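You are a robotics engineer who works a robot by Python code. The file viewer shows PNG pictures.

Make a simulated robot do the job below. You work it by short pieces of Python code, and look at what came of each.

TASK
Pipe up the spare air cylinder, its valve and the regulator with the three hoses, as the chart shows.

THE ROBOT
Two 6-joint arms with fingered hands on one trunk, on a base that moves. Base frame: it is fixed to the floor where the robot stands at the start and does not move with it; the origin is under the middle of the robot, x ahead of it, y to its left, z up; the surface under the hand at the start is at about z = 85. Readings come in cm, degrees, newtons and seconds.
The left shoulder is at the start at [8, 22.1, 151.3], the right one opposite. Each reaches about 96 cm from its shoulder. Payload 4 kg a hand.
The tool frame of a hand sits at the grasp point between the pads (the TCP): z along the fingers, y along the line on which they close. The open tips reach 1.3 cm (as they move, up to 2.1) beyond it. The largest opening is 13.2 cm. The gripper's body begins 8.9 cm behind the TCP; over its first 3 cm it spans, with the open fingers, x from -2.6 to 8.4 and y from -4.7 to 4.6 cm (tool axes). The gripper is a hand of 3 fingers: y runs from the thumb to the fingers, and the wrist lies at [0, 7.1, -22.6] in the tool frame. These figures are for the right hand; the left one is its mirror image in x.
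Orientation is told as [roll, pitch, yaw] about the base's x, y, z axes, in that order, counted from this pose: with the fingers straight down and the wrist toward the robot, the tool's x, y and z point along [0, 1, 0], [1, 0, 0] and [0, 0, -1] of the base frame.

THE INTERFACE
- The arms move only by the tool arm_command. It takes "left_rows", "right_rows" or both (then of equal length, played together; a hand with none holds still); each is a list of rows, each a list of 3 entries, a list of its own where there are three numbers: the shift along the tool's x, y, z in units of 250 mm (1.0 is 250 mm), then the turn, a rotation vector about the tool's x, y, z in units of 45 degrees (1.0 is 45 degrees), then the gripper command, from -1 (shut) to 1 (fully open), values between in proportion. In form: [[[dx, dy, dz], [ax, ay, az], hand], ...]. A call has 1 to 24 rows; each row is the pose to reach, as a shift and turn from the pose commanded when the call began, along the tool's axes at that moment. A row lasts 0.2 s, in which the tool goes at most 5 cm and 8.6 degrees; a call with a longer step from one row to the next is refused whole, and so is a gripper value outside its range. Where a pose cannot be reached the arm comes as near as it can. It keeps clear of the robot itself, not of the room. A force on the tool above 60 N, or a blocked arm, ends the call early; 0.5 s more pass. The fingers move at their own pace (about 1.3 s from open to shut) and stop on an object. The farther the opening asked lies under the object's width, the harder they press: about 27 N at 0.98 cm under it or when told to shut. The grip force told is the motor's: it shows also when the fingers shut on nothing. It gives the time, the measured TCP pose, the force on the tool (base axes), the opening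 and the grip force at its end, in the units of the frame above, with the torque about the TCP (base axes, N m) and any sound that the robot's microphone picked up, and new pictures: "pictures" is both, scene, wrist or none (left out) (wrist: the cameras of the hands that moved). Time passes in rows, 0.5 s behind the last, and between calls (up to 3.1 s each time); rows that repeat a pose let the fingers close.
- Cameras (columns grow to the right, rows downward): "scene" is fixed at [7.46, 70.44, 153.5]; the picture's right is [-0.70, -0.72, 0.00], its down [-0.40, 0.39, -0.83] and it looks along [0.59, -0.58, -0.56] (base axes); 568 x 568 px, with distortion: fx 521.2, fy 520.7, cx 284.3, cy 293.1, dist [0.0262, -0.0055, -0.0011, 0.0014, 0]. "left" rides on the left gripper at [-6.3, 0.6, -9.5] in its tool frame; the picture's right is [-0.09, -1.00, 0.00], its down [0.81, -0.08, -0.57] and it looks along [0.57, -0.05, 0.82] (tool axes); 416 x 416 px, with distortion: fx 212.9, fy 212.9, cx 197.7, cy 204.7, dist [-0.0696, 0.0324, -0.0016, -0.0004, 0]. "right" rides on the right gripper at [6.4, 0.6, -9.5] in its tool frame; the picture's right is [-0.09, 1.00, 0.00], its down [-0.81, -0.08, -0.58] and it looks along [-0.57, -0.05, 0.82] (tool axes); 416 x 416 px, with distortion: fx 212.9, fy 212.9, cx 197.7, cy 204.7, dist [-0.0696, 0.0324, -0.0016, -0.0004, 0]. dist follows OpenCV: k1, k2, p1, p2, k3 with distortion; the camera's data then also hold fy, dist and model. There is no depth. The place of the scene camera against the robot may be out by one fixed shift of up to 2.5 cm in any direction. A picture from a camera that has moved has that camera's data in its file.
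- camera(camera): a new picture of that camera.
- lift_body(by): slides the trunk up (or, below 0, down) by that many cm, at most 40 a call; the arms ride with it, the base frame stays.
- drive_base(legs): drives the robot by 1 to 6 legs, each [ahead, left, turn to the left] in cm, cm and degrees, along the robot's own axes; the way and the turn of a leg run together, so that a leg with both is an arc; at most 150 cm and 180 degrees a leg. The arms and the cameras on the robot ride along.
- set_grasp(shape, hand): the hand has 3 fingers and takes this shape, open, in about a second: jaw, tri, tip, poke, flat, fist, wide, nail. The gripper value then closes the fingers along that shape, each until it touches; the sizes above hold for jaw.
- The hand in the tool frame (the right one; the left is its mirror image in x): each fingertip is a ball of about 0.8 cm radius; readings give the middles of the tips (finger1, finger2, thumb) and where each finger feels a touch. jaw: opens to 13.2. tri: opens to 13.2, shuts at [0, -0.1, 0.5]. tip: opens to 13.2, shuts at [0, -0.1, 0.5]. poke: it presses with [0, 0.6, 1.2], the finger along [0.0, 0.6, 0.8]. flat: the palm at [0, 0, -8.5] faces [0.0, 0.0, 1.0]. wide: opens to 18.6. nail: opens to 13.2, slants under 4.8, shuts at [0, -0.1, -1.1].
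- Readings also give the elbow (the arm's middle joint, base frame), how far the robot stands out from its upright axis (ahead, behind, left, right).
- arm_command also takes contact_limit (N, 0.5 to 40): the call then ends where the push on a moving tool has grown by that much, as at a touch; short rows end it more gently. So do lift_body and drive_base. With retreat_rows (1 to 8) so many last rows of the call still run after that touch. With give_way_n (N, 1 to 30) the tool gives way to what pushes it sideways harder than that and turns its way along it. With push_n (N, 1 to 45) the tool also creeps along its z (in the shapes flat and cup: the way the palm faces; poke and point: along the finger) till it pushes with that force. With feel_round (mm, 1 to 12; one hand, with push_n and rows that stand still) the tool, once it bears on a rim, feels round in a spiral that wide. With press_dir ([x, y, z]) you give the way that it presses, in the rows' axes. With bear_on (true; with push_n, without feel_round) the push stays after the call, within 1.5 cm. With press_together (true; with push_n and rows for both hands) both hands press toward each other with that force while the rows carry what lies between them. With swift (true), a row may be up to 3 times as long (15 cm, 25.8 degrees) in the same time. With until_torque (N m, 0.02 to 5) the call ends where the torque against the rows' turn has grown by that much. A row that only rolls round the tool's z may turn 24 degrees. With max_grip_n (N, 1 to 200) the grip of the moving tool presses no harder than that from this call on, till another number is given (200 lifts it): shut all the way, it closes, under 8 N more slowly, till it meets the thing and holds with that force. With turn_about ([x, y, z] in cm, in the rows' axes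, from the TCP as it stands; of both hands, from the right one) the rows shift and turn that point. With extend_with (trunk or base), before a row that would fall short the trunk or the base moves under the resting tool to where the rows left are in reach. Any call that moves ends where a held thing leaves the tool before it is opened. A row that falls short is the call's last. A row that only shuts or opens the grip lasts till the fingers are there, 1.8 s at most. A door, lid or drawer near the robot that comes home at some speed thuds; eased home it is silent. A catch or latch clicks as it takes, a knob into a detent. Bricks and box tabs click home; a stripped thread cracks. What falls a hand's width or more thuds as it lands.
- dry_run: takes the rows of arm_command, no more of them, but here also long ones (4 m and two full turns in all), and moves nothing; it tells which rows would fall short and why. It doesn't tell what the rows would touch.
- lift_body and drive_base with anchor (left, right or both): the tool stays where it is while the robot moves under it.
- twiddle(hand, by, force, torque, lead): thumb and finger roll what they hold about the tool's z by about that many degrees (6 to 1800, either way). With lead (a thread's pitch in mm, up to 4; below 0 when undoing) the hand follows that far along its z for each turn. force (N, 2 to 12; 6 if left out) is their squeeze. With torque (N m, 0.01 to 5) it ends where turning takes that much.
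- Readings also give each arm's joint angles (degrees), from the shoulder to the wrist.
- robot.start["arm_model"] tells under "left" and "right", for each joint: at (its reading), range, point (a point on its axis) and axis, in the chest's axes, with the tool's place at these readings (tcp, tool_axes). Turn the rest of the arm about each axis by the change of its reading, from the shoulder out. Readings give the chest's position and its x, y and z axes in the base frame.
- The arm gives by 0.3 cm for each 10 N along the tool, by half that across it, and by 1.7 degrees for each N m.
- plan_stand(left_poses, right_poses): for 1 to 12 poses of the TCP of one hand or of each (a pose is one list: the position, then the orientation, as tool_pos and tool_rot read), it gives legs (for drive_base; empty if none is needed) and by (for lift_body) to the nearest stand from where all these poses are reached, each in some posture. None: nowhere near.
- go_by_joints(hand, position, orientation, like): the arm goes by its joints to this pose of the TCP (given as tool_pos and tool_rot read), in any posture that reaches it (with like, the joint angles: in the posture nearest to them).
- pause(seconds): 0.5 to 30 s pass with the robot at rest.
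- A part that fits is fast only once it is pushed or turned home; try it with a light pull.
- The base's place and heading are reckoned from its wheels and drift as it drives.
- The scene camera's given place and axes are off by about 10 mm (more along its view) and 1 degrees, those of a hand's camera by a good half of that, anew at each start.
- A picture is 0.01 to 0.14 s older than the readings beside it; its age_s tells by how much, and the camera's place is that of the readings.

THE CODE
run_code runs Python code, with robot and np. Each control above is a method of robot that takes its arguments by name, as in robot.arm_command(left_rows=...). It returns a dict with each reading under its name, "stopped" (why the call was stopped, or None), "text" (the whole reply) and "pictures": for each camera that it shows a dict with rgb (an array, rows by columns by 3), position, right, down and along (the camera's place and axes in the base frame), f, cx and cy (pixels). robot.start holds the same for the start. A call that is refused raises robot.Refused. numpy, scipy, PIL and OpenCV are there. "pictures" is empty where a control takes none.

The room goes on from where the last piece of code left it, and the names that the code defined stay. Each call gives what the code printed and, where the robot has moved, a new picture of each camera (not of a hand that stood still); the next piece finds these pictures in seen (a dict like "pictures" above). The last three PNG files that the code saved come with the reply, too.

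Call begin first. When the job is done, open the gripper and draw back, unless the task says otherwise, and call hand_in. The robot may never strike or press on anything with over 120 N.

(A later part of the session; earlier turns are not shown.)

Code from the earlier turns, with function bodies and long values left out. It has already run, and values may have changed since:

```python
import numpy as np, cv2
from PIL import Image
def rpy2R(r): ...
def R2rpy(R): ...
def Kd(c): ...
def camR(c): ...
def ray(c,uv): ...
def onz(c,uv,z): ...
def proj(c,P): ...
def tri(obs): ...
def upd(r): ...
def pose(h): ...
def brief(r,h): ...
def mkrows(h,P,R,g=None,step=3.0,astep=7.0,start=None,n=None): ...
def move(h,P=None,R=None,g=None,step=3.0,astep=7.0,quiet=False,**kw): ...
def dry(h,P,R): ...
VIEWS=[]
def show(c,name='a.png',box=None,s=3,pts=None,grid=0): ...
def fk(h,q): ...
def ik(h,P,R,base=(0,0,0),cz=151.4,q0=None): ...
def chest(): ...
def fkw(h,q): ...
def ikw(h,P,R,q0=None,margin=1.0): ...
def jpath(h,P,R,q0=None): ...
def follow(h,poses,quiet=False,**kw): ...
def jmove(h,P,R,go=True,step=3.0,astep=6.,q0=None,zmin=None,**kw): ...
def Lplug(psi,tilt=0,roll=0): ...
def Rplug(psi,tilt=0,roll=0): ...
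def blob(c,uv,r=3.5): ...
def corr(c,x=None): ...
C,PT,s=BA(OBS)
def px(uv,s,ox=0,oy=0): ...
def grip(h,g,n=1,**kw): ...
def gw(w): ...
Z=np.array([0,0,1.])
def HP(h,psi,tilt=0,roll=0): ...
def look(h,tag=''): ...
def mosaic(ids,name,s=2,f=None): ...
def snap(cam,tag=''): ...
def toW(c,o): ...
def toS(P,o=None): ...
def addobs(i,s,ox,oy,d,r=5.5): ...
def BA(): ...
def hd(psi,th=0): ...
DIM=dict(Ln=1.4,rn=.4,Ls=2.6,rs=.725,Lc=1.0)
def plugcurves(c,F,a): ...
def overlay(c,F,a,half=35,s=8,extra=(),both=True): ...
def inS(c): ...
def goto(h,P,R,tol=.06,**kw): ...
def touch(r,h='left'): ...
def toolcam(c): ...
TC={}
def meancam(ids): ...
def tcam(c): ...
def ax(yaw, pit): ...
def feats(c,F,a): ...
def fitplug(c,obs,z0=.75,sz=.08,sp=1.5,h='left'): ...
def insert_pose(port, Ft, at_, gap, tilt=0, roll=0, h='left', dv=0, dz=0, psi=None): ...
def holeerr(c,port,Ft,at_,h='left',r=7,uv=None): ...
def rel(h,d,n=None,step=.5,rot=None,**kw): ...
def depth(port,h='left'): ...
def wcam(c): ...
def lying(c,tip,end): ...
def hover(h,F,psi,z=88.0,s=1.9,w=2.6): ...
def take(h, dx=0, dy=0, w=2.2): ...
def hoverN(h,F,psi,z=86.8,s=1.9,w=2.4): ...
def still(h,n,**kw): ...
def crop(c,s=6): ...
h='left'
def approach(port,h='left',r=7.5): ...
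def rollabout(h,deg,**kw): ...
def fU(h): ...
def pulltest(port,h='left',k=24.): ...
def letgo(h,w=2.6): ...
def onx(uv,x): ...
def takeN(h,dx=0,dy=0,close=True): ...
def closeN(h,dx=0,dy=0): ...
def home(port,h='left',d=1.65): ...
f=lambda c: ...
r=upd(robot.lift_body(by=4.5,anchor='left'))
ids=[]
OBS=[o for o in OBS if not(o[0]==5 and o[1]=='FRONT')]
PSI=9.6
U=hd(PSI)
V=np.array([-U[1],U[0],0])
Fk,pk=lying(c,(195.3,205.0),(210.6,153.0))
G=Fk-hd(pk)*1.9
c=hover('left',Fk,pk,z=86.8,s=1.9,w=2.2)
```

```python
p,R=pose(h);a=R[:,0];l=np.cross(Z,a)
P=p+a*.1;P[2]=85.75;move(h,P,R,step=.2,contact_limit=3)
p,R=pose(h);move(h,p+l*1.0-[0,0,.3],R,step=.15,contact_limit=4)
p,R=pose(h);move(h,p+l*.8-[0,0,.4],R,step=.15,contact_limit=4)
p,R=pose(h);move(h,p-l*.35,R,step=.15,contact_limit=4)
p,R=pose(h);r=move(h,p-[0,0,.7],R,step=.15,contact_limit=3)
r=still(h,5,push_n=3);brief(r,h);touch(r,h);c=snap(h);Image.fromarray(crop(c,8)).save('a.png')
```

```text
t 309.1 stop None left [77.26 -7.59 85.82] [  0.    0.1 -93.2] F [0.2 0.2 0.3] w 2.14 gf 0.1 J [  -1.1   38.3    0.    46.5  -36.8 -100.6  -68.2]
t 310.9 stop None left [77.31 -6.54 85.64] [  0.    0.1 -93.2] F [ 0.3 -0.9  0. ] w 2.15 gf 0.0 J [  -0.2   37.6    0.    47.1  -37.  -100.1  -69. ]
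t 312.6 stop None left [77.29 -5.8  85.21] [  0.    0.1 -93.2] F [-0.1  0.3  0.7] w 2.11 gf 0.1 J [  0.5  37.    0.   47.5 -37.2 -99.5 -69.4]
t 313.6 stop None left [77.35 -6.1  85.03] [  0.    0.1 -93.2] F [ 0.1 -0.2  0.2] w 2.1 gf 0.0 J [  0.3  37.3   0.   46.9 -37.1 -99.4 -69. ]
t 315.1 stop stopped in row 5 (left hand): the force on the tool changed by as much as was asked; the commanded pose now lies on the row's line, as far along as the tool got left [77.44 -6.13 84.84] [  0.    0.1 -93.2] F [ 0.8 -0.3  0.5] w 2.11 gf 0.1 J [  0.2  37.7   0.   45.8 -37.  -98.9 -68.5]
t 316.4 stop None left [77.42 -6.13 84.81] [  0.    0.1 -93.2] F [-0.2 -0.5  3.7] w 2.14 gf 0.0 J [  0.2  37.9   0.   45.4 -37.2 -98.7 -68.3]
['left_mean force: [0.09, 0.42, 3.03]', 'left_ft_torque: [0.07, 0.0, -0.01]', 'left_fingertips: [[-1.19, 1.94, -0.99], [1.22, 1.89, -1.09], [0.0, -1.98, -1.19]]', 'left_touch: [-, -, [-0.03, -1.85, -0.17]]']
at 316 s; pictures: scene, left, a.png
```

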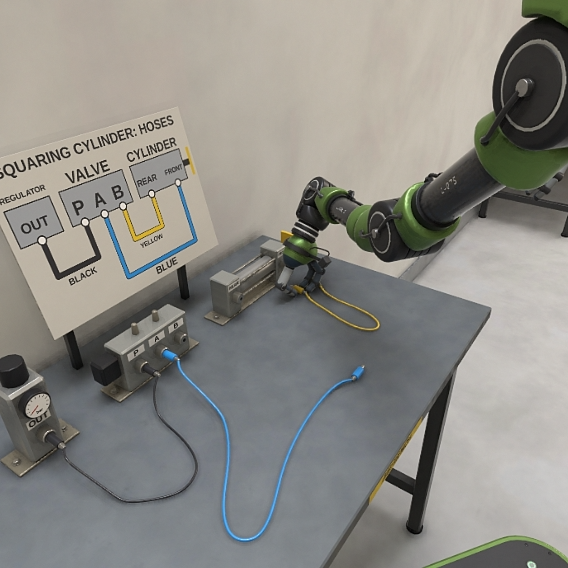

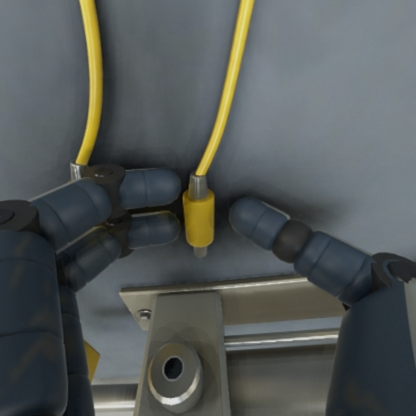

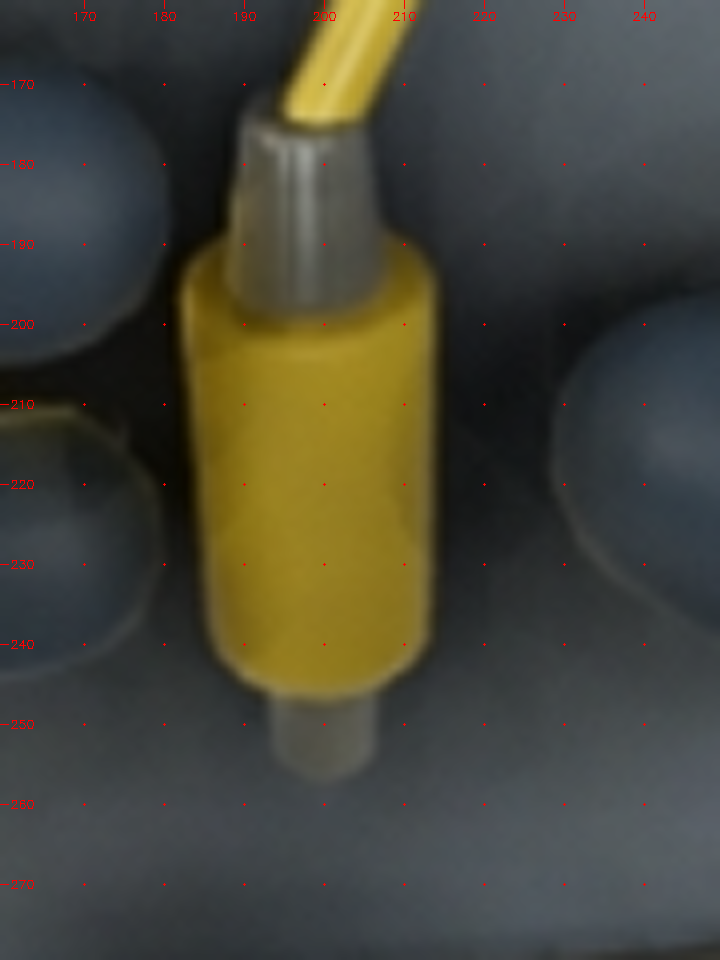

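```python
closeN('left',0,-.15)
```

```text
t 319.5 stop None left [77.51 -6.24 84.98] [  0.1   0.3 -93.1] F [1.1 0.9 3.3] w 2.06 gf 0.1 J [  0.   38.    0.   45.1 -37.2 -98.7 -68. ]
['left_mean force: [0.02, 0.59, 2.42]', 'left_ft_torque: [0.09, -0.02, 0.0]', 'left_fingertips: [[-1.19, 1.94, -0.99], [1.22, 1.89, -1.09], [0.0, -2.01, -1.22]]', 'left_touch: [-, -, [-0.07, -1.84, -0.11]]']
t 321.9 stop None left [77.33 -6.28 84.78] [  0.    0.2 -93.3] F [0.3 0.2 2.1] w 0.97 gf 5.4 J [  0.   38.    0.   45.  -37.1 -98.6 -68. ]
['left_mean force: [-0.31, 0.58, 2.56]', 'left_ft_torque: [0.04, -0.02, 0.01]', 'left_fingertips: [[-1.25, 1.19, -1.06], [1.22, 1.13, -1.1], [0.06, -1.32, -1.31]]', 'left_touch: [[-1.06, 0.72, -1.09], [1.08, 0.56, -1.02], [0.1, -0.82, -0.85]]']
t 322.7 stop None left [77.34 -6.25 85.37] [ -0.1   0.2 -93.3] F [ 0.3  0.  -0.9] w 0.91 gf 5.4 J [  0.1  37.4   0.   47.2 -37.2 -99.9 -69.1]
t 324.0 stop None left [77.31 -6.18 85.48] [  0.    0.2 -93.3] F [-0.7  0.  -0.2] w 0.87 gf 11.4 J [  0.   37.5   0.   47.2 -37.2 -99.9 -69. ]
['left_mean force: [0.24, -0.07, -0.43]', 'left_ft_torque: [0.03, 0.01, 0.0]', 'left_fingertips: [[-1.25, 1.19, -1.06], [1.22, 1.13, -1.1], [-0.07, -1.35, -1.35]]', 'left_touch: [[-1.01, 0.6, -0.97], [1.16, 0.64, -1.03], [0.09, -0.6, -1.14]]']
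at 324 s; pictures: scene, left, a.png
```

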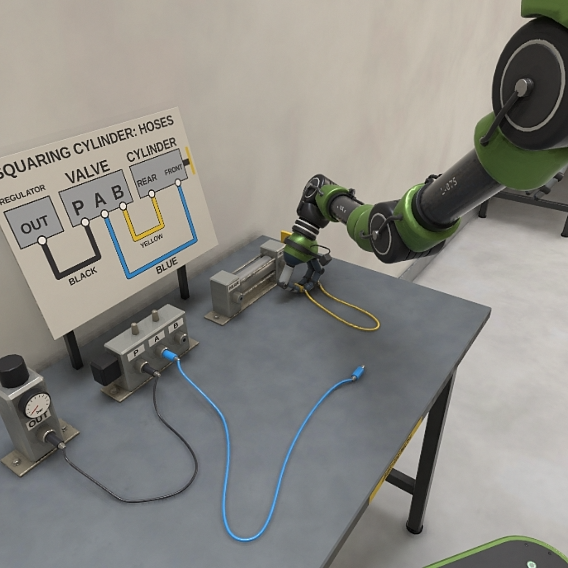

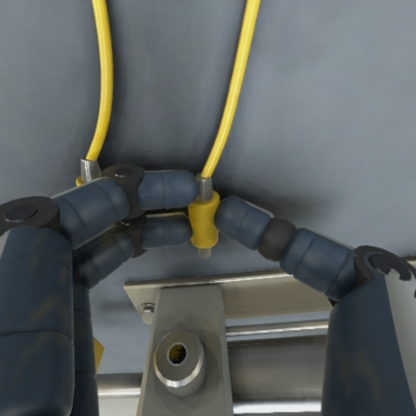

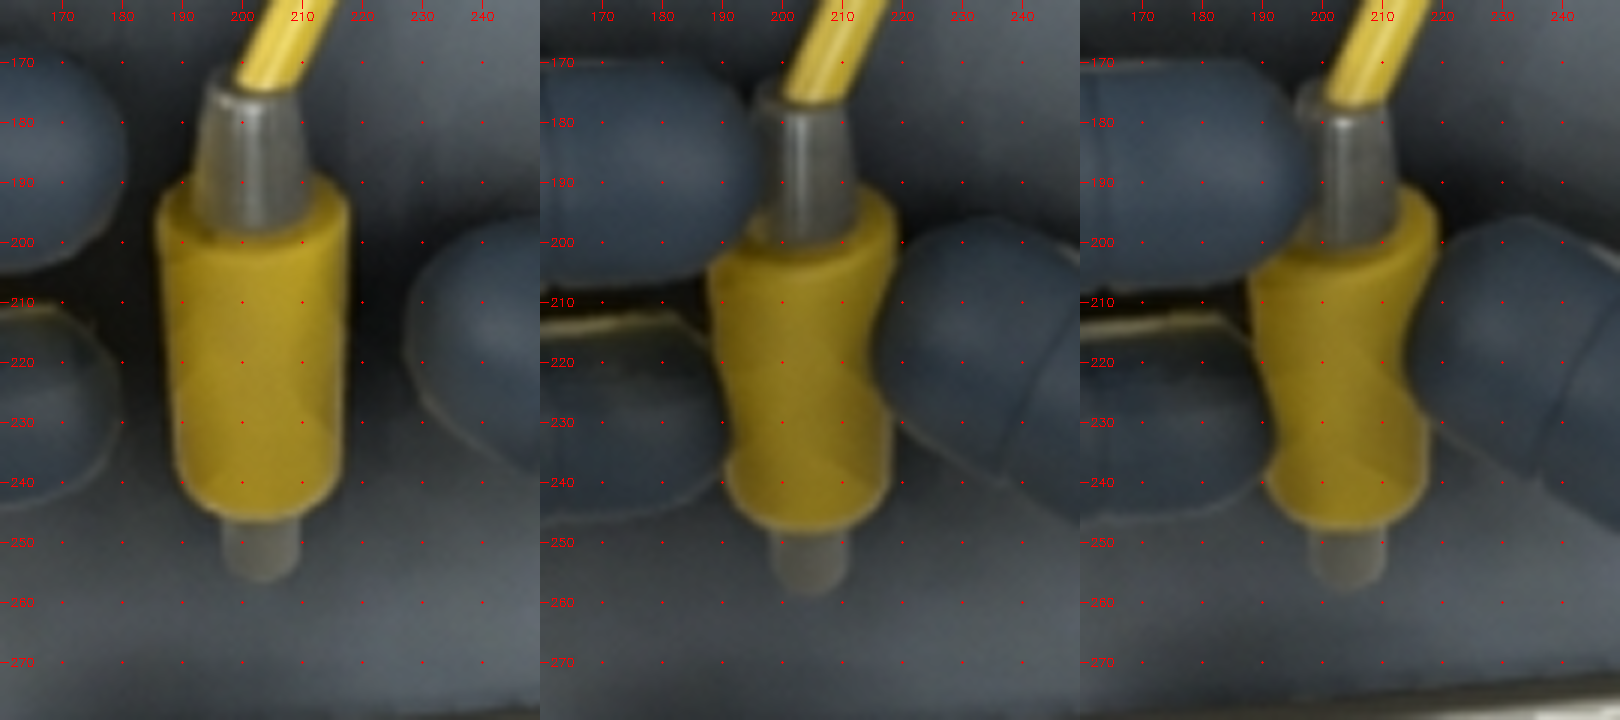

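```python
Ft,at_=fitplug(tcam(c),dict(tip_v=258.2,tip_u=204.0,sf_v=247.2,sf_u=204.0,sr_v=203.2,sr_u=203.5,ce_v=177.5),z0=-.85,sz=.02,sp=1)
p,R=pose(h);move(h,p+[-1,0,4.2],R,step=.8)
P,R=insert_pose('REAR',Ft,at_,4);r=jmove('left',P,R,zmin=88.5,step=1.5,astep=4)
if r is not None:
    P,R=insert_pose('B',Ft,at_,4.5);r=move('left',P,R,step=1.5)
    P,R=insert_pose('B',Ft,at_,3);goto('left',P,R,step=1,tol=.15)
    c=look('left');Image.fromarray(overlay(tcam(c),Ft,at_,half=50,s=7)).save('a.png');e=holeerr(c,'B',Ft,at_)
```

```text
fit [ 1.81 -0.31 -0.86 -6.61  0.03] res [ 0.8   0.11 -1.6  -0.17 -0.58  0.06  1.11 -0.3   0.03]
t 325.8 stop None left [76.36 -6.34 89.68] [  0.    0.2 -93.3] F [ 0.5  0.2 -0.4] w 0.87 gf 10.8 J [  -0.4   34.2    0.    59.9  -38.6 -107.7  -74.7]
t 328.7 stop None left [72.54  9.36 89.74] [  0.    0.1 -87.3] F [-0.2  0.4 -1.3] w 0.87 gf 11.3 J [  14.1   19.9    0.    82.7  -41.2 -108.7  -87.1]
t 331.7 stop None left [69.1  26.6  89.58] [ -0.1   0.1 -86.6] F [0.3 1.2 0.1] w 0.87 gf 11.3 J [  34.4   13.7    0.    91.4  -40.2  -98.1 -103.7]
t 333.5 stop None left [70.37 26.63 89.84] [  0.2   0.3 -86.7] F [ 0.4 -0.8 -0.2] w 0.86 gf 10.8 J [  34.1   16.     0.    88.6  -40.4  -97.6 -103.2]
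uv [203.85 283.07] pred [205.44 285.25] hole-tip (U,V,Z) [ 3.09 -0.01 -0.29] map [ 3.17  0.09 -0.18]
at 334 s; pictures: scene, left, a.png
```

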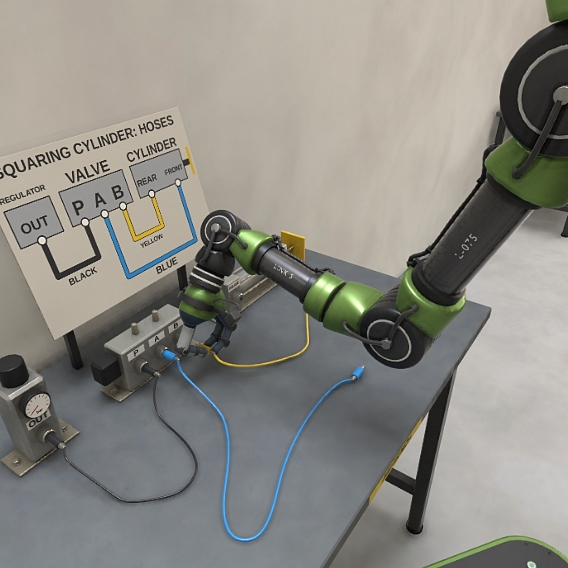

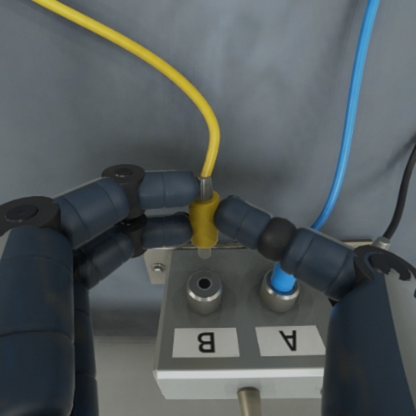

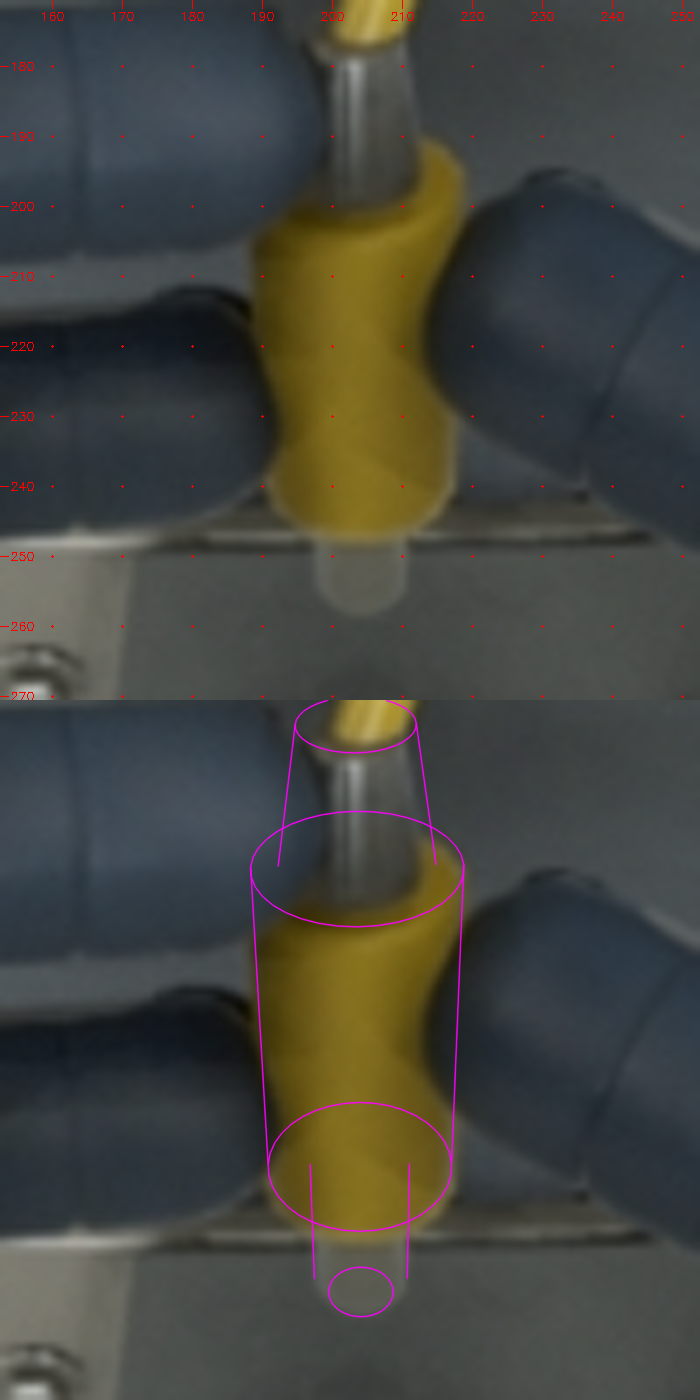

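```python
def holeerr(c,port,Ft,at_,h='left',r=7,uv=None):
    p,R=c['tp'],c['tR'];t=TC[h];Hm=R.T@(toS(PT[port])-p)
    uv0=proj(t,Hm)[0] if uv is None else np.array(uv,float);uv=blob(c,uv0,r)
    o,v=ray(t,uv);W=np.array([U/.16,V/.16,Z/.09])@R
    k=np.linalg.lstsq((W@v)[:,None],W@(Hm-o),rcond=None)[0][0];H=o+v*k
    tip=Ft+at_*DIM['Ln'];e=R@(H-tip);em=R@(Hm-tip)
    out=np.array([e@U,e@V,e[2]]);print('uv',uv,'pred',uv0,'hole-tip (U,V,Z)',out,'map',np.array([em@U,em@V,em[2]]))
    return out
approach('B')
```

```text
uv [203.85 283.12] pred [205.44 285.25] hole-tip (U,V,Z) [ 3.03 -0.01 -0.24] map [ 3.17  0.09 -0.18]
t 335.4 stop None left [71.83 26.99 89.5 ] [  0.1   0.4 -86.6] F [-0.3  0.3 -1.5] w 0.86 gf 11.2 J [  34.2   18.2    0.    84.9  -40.4  -96.5 -102.3]
uv [202.9  273.32] pred [203.83 275.7 ] hole-tip (U,V,Z) [ 1.52 -0.07  0.1 ] map [ 1.67 -0.02  0.16]
t 336.7 stop None left [72.49 26.98 89.43] [  0.    0.3 -86.7] F [0.9 0.  0.1] w 0.86 gf 10.8 J [  34.1   19.2    0.    83.5  -40.4  -96.2 -101.9]
uv [205.05 266.23] pred [205.99 269.34] hole-tip (U,V,Z) [0.81 0.05 0.13] map [1.   0.11 0.21]
t 341.0 stop stopped in row 16 (left hand): the force on the tool changed by as much as was asked; the commanded pose now lies on the row's line, as far along as the tool got left [73.84 27.27 89.61] [  0.1   0.3 -86.6] F [-0.2  0.2 -0.4] w 0.87 gf 11.1 J [  34.2   21.3    0.    80.5  -40.3  -95.5 -101.3]
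['left_mean force: [-0.16, 0.17, 0.02]', 'left_ft_torque: [0.01, 0.0, 0.02]', 'left_fingertips: [[-1.16, 1.11, -1.09], [1.22, 1.13, -1.1], [-0.05, -1.15, -1.2]]', 'left_touch: [[-1.07, 0.59, -0.91], [1.06, 0.59, -0.9], [0.18, -0.6, -1.1]]']
depth 0.36 V -0.03 Z -0.06
at 342 s; pictures: scene, left, a.png
```

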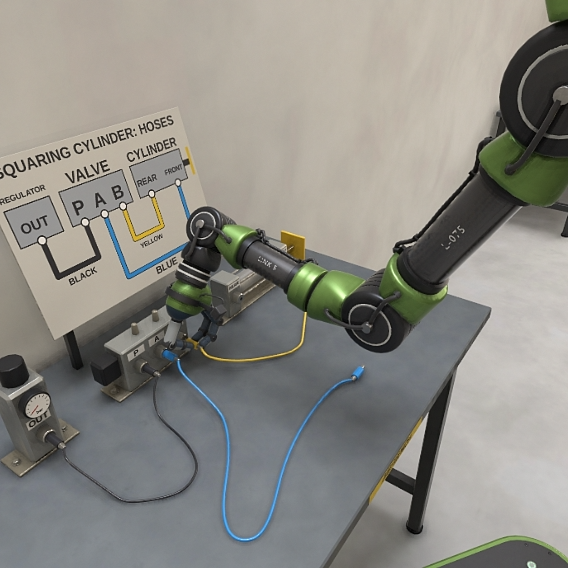

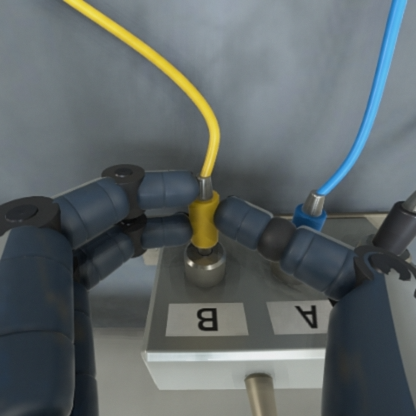

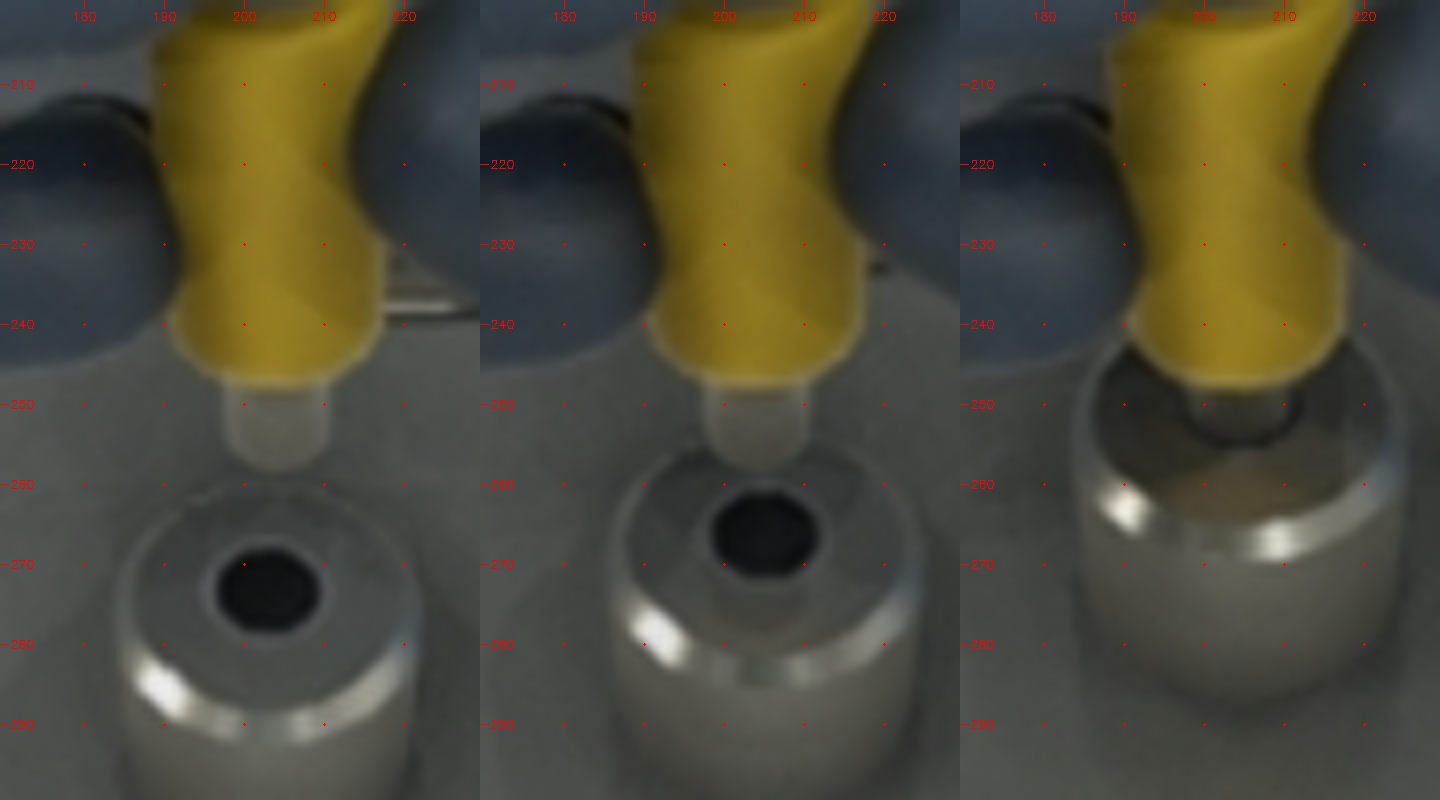

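```python
def finish(port,w=2.0):
    ok=home(port)
    if ok:
        f,a=pulltest(port)
        if f>4:
            c=letgo(h,w);a=np.hstack([a,crop(c)])
        Image.fromarray(a).save('b.png')
finish('B')
```

```text
t 343.0 stop None left [73.81 27.29 89.6 ] [  0.1   0.3 -86.6] F [-0.7  2.   0.6] w 0.78 gf 23.5 J [  34.2   21.3    0.    80.5  -40.3  -95.5 -101.3]
['left_mean force: [-0.18, 0.21, -0.07]', 'left_ft_torque: [-0.01, 0.0, 0.01]', 'left_fingertips: [[-1.16, 1.11, -1.09], [1.25, 1.14, -1.13], [0.02, -1.09, -1.44]]', 'left_touch: [[-0.94, 0.62, -0.89], [1.03, 0.59, -1.11], [0.07, -0.57, -1.04]]']
t 348.3 stop None left [74.77 27.32 89.61] [ -0.3   0.3 -87. ] F [-19.   -0.9   2. ] w 0.78 gf 24.2 J [  34.2   23.5    0.    76.6  -40.2  -94.5 -101. ]
['left_ft_torque: [0.0, -0.15, -0.03]', 'left_fingertips: [[-1.16, 1.11, -1.09], [1.21, 1.12, -1.18], [0.02, -1.09, -1.44]]', 'left_touch: [[-0.9, 0.61, -0.67], [1.07, 0.56, -1.04], [0.15, -0.59, -1.21]]', 'heard: snap']
depth 1.3 V -0.17 Z -0.08
t 350.1 stop None left [74.75 27.31 89.63] [ -0.2   0.3 -87.1] F [-7.5  1.8  2.1] w 0.78 gf 24.3 J [  34.2   23.     0.    77.7  -40.2  -94.6 -101.1]
pull -5.9
t 351.8 stop None left [74.74 27.41 89.51] [  0.1   0.2 -86.9] F [ 5.7  3.2 -0.6] w 0.77 gf 24.3 J [  34.2   22.5    0.    78.8  -40.2  -94.8 -101.3]
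pull 6.7
depth 1.28 V -0.06 Z -0.16
t 353.3 stop None left [74.76 27.42 89.51] [  0.    0.2 -86.9] F [0.1 2.1 0.6] w 0.78 gf 23.7 J [  34.2   22.8    0.    78.2  -40.2  -94.8 -101.3]
t 354.4 stop None left [74.55 27.23 89.6 ] [  0.    0.3 -87. ] F [-0.2 -0.4 -0.7] w 2.12 gf 0.0 J [  34.1   22.8    0.    78.2  -40.2  -94.8 -101.3]
t 356.1 stop None left [73.79 27.26 92.62] [  0.    0.3 -87. ] F [-0.3  0.7  0.7] w 2.12 gf 0.2 J [  34.1   22.1    0.    84.2  -40.6  -98.9 -104.7]
t 357.5 stop None left [69.93 26.47 95.09] [  0.    0.3 -87. ] F [-0.8  0.8  0.1] w 2.12 gf 0.1 J [  34.    17.     0.    96.   -41.5 -104.  -109.2]
at 358 s; pictures: scene, left, a.png, b.png
```

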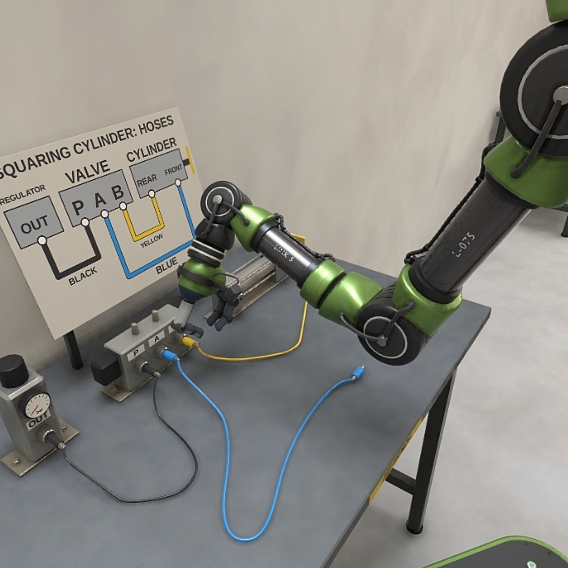

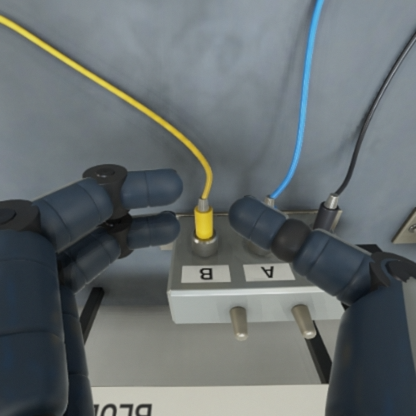

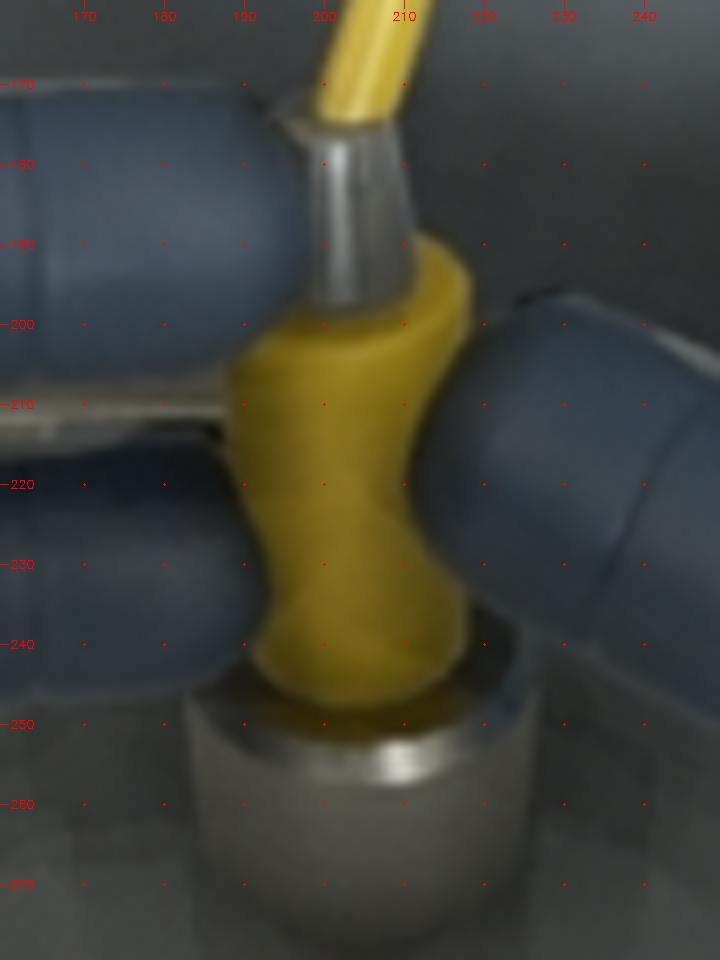

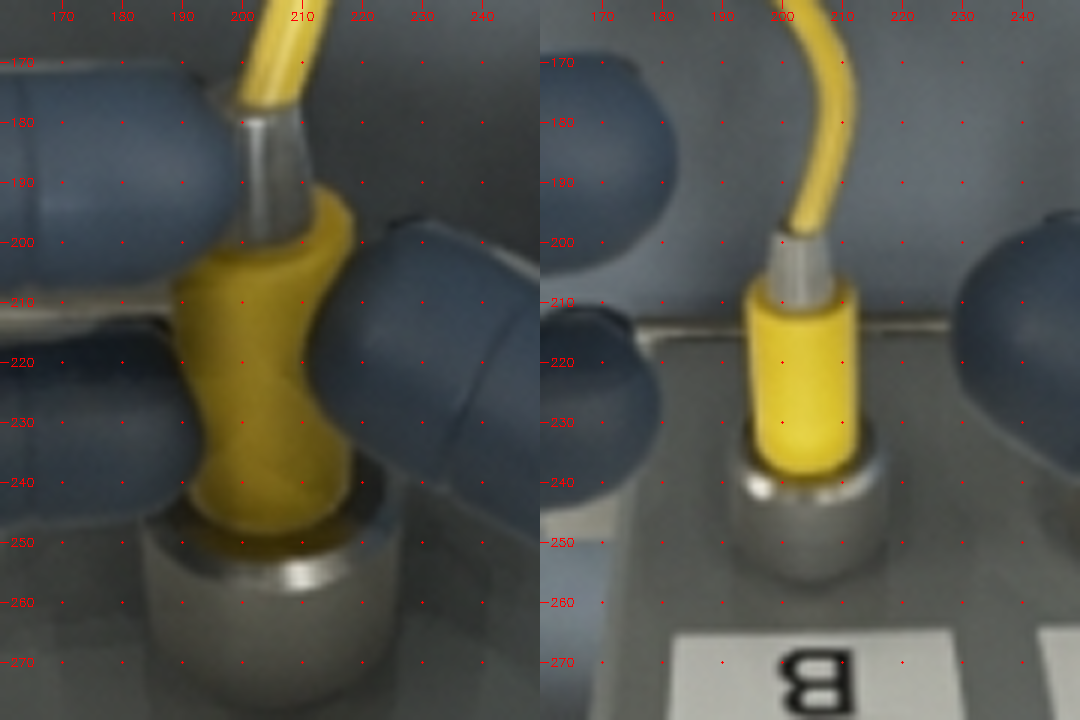

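```python
grip('left',gw(5),max_grip_n=8)
jmove('left',[71,8,93.5],Lplug(-8,3),zmin=91)
jmove('left',[73,-10,92],Lplug(-15,3),zmin=90)
c=look('left');show(c,'a.png',(140,130,260,250),s=8,grid=10)
```

```text
t 360.8 stop None left [70.98  7.92 93.51] [  3.   -0.2 -97.9] F [0.1 0.  0.1] w 4.99 gf 0.0 J [  11.9   15.5    0.    95.7  -42.1 -107.4  -97.5]
t 363.4 stop None left [73.21 -9.8  91.91] [   3.2    0.  -104.8] F [ 0.1  0.2 -0.4] w 4.99 gf 0.0 J [  -5.8   27.5    0.    74.9  -41.2 -107.6  -83.2]
at 364 s; pictures: scene, left, a.png
```

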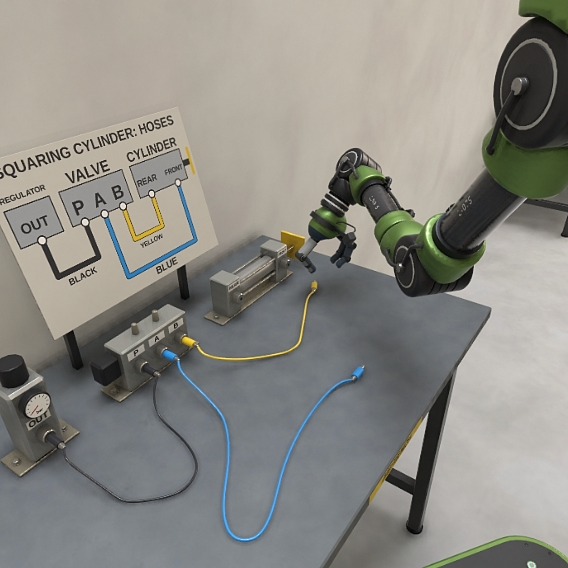

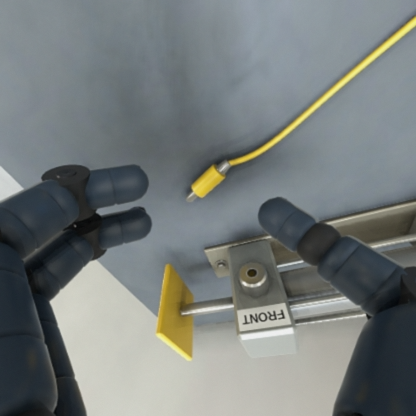

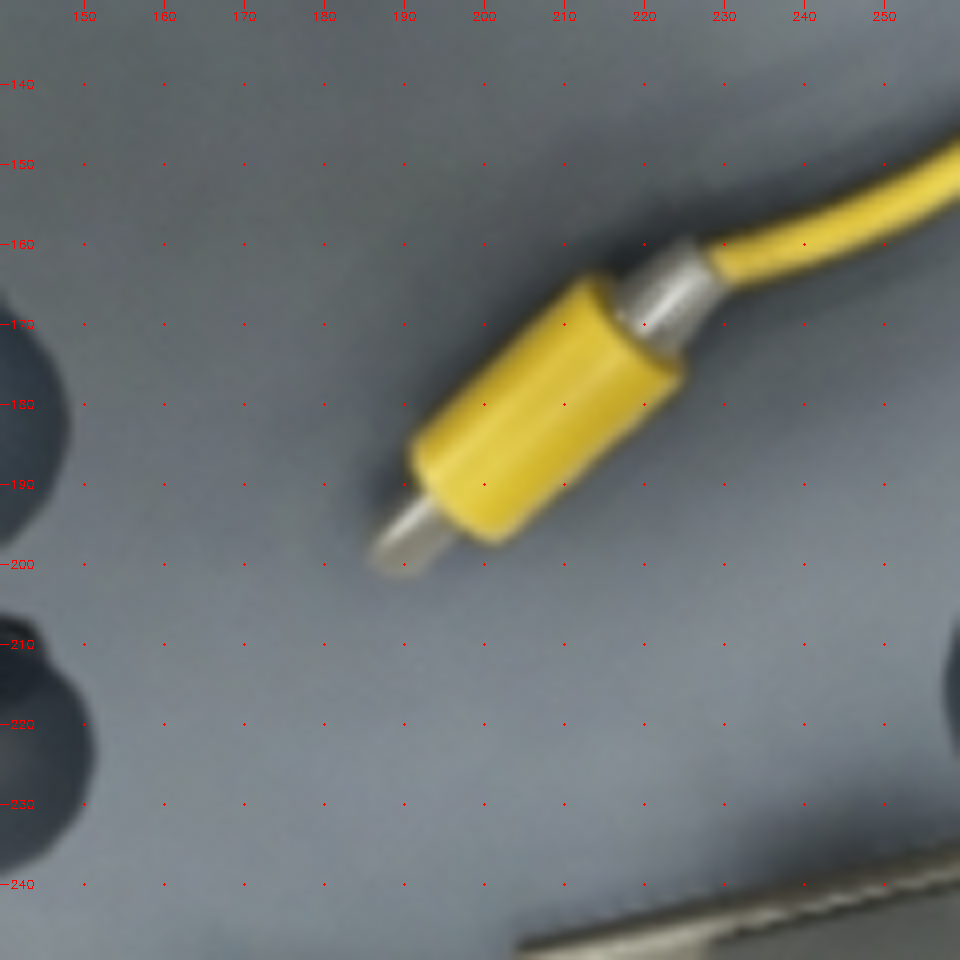

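```python
Fk,pk=lying(c,(187.3,200.7),(227.7,162.0))
Image.fromarray(overlay(wcam(c),Fk,hd(pk),half=45,s=7)).save('a.png')
print(holeerr(c,'FRONT',Ft,at_,r=5))
Fp=toS(PT['FRONT'])
th=np.linspace(0,6.28,24);ring=np.array([Fp+U*u+1.15*(V*np.cos(t)+Z*np.sin(t)) for t in th for u in(0,.7,1.4,2)]+[Fp+2*U+V*v+Z*z for v in np.linspace(-2.2,2.2,9) for z in np.linspace(-5,4.5,20)])
for psi in(pk,pk+8,pk+15):
    G=Fk-hd(pk)*1.9;G[2]=84.8;R=Lplug(psi)
    chain=[np.array(x) for x in[(0,-2,-1.2),(0,-3.7,-2.4),(0,-5.9,-5),(0,-3,-9.5)]]
    pts=np.array([G+R@(a+(b-a)*t) for a,b in zip(chain,chain[1:]) for t in np.linspace(0,1,8)])
    print(psi,min(np.linalg.norm(pts[:,None]+[0,0,dz]-ring[None],axis=2).min() for dz in(0,1,2,3)),ikw('left',G,R))
```

```text
plug [ 77.02 -10.75  85.68] psi -50.5 len 4.89
uv [251.61 272.39] pred [250.22 273.44] hole-tip (U,V,Z) [ 6.29  2.   -2.41] map [ 6.34  1.87 -2.38]
[ 6.29  2.   -2.41]
-50.53940104433245 1.881925019096161 (array([  -3.24,   26.13,    0.  ,   64.68,  -37.79,  -76.99, -107.44]), 0.0)
-42.53940104433245 2.630788080948181 (array([  -3.55,   27.96,    0.  ,   61.76,  -39.22,  -81.32, -100.13]), 0.0)
-35.53940104433245 3.3358701685547048 (array([ -3.7 ,  29.68,   0.  ,  58.96, -39.86, -85.05, -93.89]), 0.0)
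at 364 s; pictures: a.png
```

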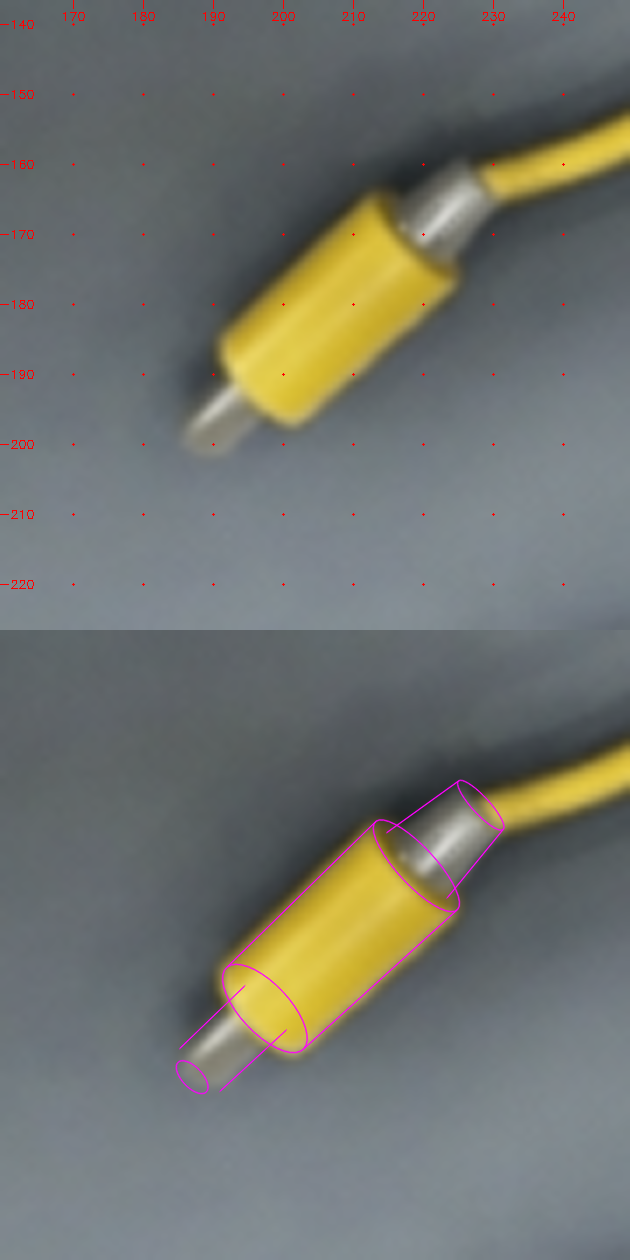

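```python
grip('left',gw(2.3))
G=Fk-hd(pk)*1.9;R=Lplug(pk+4)
G[2]=91;move('left',G-[2.5,0,0],R,step=1,astep=4)
G[2]=86.8;move('left',G-[1.5,0,0],R,step=1)
move('left',G,R,step=.3,contact_limit=3)
c=look(h);Image.fromarray(overlay(wcam(c),Fk,hd(pk),half=55,s=7)).save('a.png')
```

```text
t 367.4 stop None left [73.23 -9.31 91.  ] [  -0.4    0.  -136.7] F [0.  0.7 0.2] w 2.38 gf 0.0 J [  -4.9   22.8    0.    80.8  -38.   -90.4 -111.2]
t 368.8 stop None left [74.27 -9.33 86.95] [  -0.1   -0.2 -136.3] F [-0.1  0.8 -0.1] w 2.38 gf 0.1 J [  -4.3   23.7    0.    72.4  -38.1  -84.3 -106.4]
t 370.4 stop None left [75.72 -9.32 86.8 ] [   0.    -0.2 -136.8] F [ 0.5 -0.4  0.3] w 2.38 gf 0.0 J [  -3.5   26.1    0.    68.4  -38.   -82.2 -106.5]
at 371 s; pictures: scene, left, a.png
```

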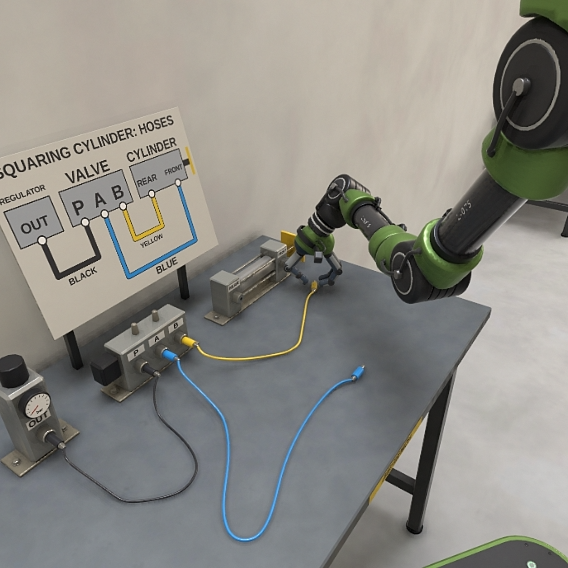

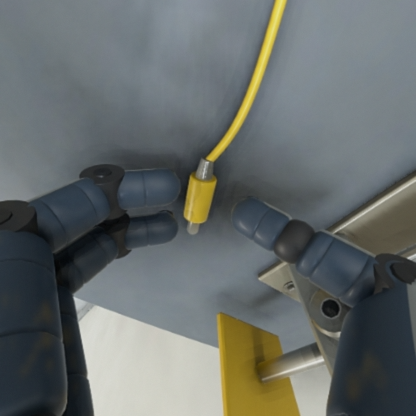

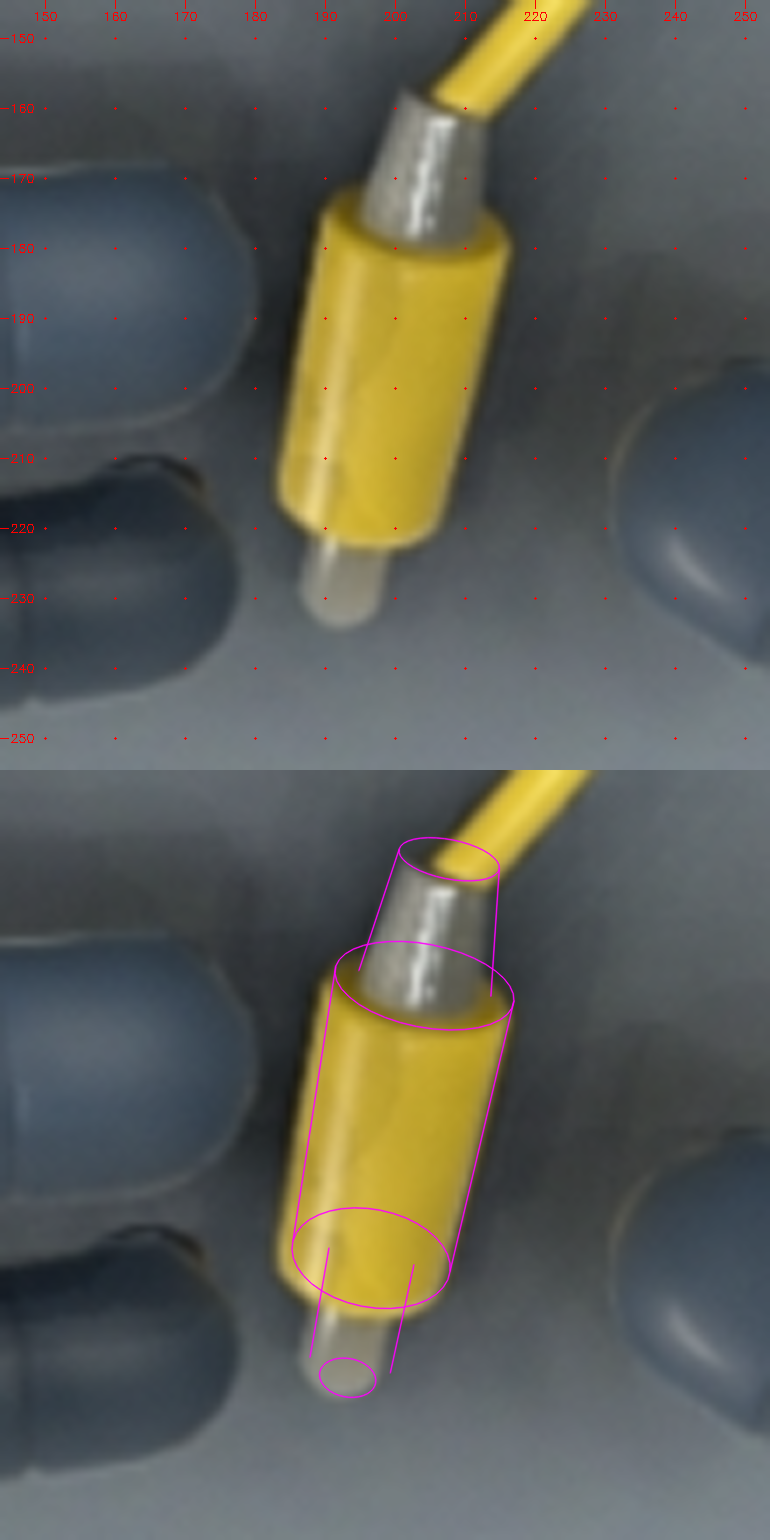

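```python
takeN('left',.18,-.12,close=False)
```

```text
t 374.8 stop stopped in row 13 (left hand): the force on the tool changed by as much as was asked; the commanded pose now lies on the row's line, as far along as the tool got left [75.98 -9.42 84.92] [   0.    -0.1 -136.8] F [-0.1 -0.1  3. ] w 2.28 gf 0.0 J [  -3.5   26.6    0.    64.4  -38.4  -79.5 -104.2]
t 376.2 stop None left [75.94 -9.47 84.94] [   0.1   -0.1 -136.8] F [0.5 0.1 2. ] w 2.28 gf 0.0 J [  -3.6   26.6    0.    64.5  -38.5  -79.6 -104.2]
['left_mean force: [0.35, 0.89, 3.05]', 'left_ft_torque: [0.04, -0.03, -0.03]', 'left_fingertips: [[-1.22, 1.95, -1.12], [1.28, 1.98, -1.11], [0.0, -2.14, -1.2]]', 'left_touch: [-, -, [-0.09, -1.87, -0.06]]']
at 376 s; pictures: scene, left, a.png
```

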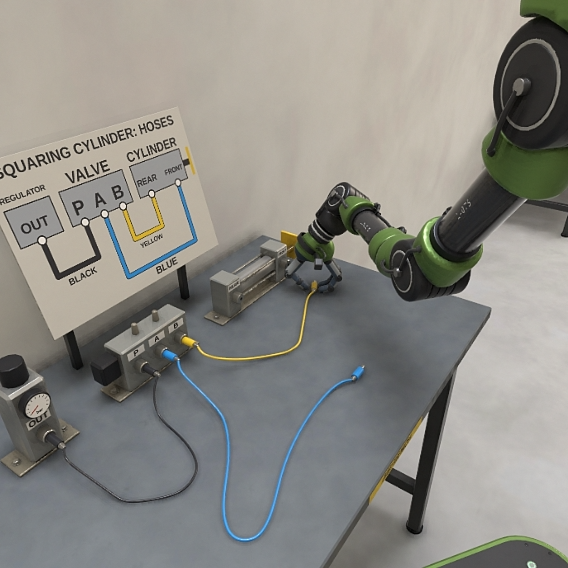

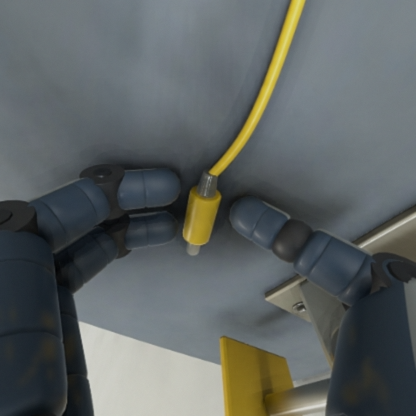

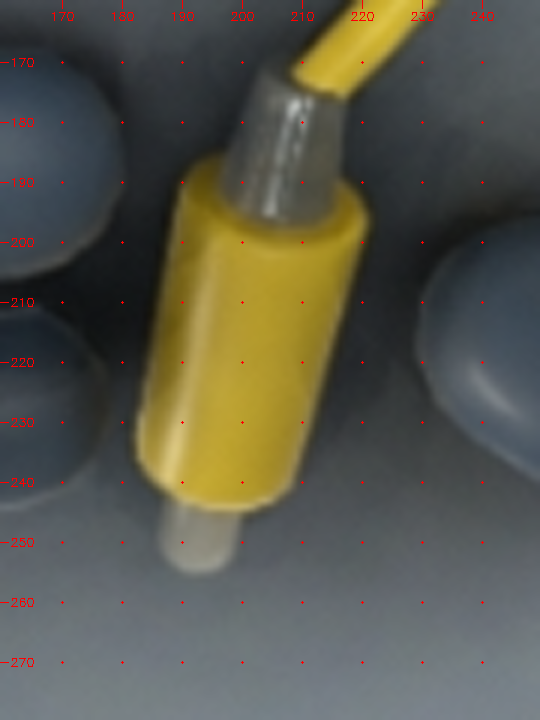

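```python
closeN('left')
```

```text
t 378.6 stop None left [75.95 -9.48 84.76] [   0.1   -0.1 -136.8] F [-0.3  0.   2.3] w 1.08 gf 4.8 J [  -3.6   26.7    0.    64.1  -38.4  -79.3 -104.1]
['left_mean force: [0.12, 0.26, 2.39]', 'left_ft_torque: [-0.01, 0.0, -0.01]', 'left_fingertips: [[-1.19, 1.25, -1.09], [1.16, 1.3, -1.11], [0.01, -1.41, -1.38]]', 'left_touch: [[-0.77, 0.75, -0.97], [1.04, 0.65, -0.95], [-0.01, -0.74, -0.77]]']
t 379.4 stop None left [75.96 -9.53 85.49] [   0.    -0.2 -136.9] F [ 0.  -0.3 -0.3] w 1.01 gf 3.5 J [  -3.6   26.5    0.    65.6  -38.2  -80.4 -104.9]
t 380.8 stop None left [75.98 -9.54 85.49] [   0.    -0.2 -136.8] F [-0.5  1.5  0.4] w 0.98 gf 7.3 J [  -3.6   26.5    0.    65.6  -38.2  -80.4 -104.9]
['left_mean force: [-0.16, -0.08, 0.07]', 'left_ft_torque: [-0.02, 0.02, 0.0]', 'left_fingertips: [[-1.19, 1.25, -1.09], [1.16, 1.3, -1.11], [-0.02, -1.27, -1.28]]', 'left_touch: [[-0.76, 0.63, -1.05], [1.08, 0.7, -1.05], [0.0, -0.73, -0.97]]']
at 381 s; pictures: scene, left, a.png
```

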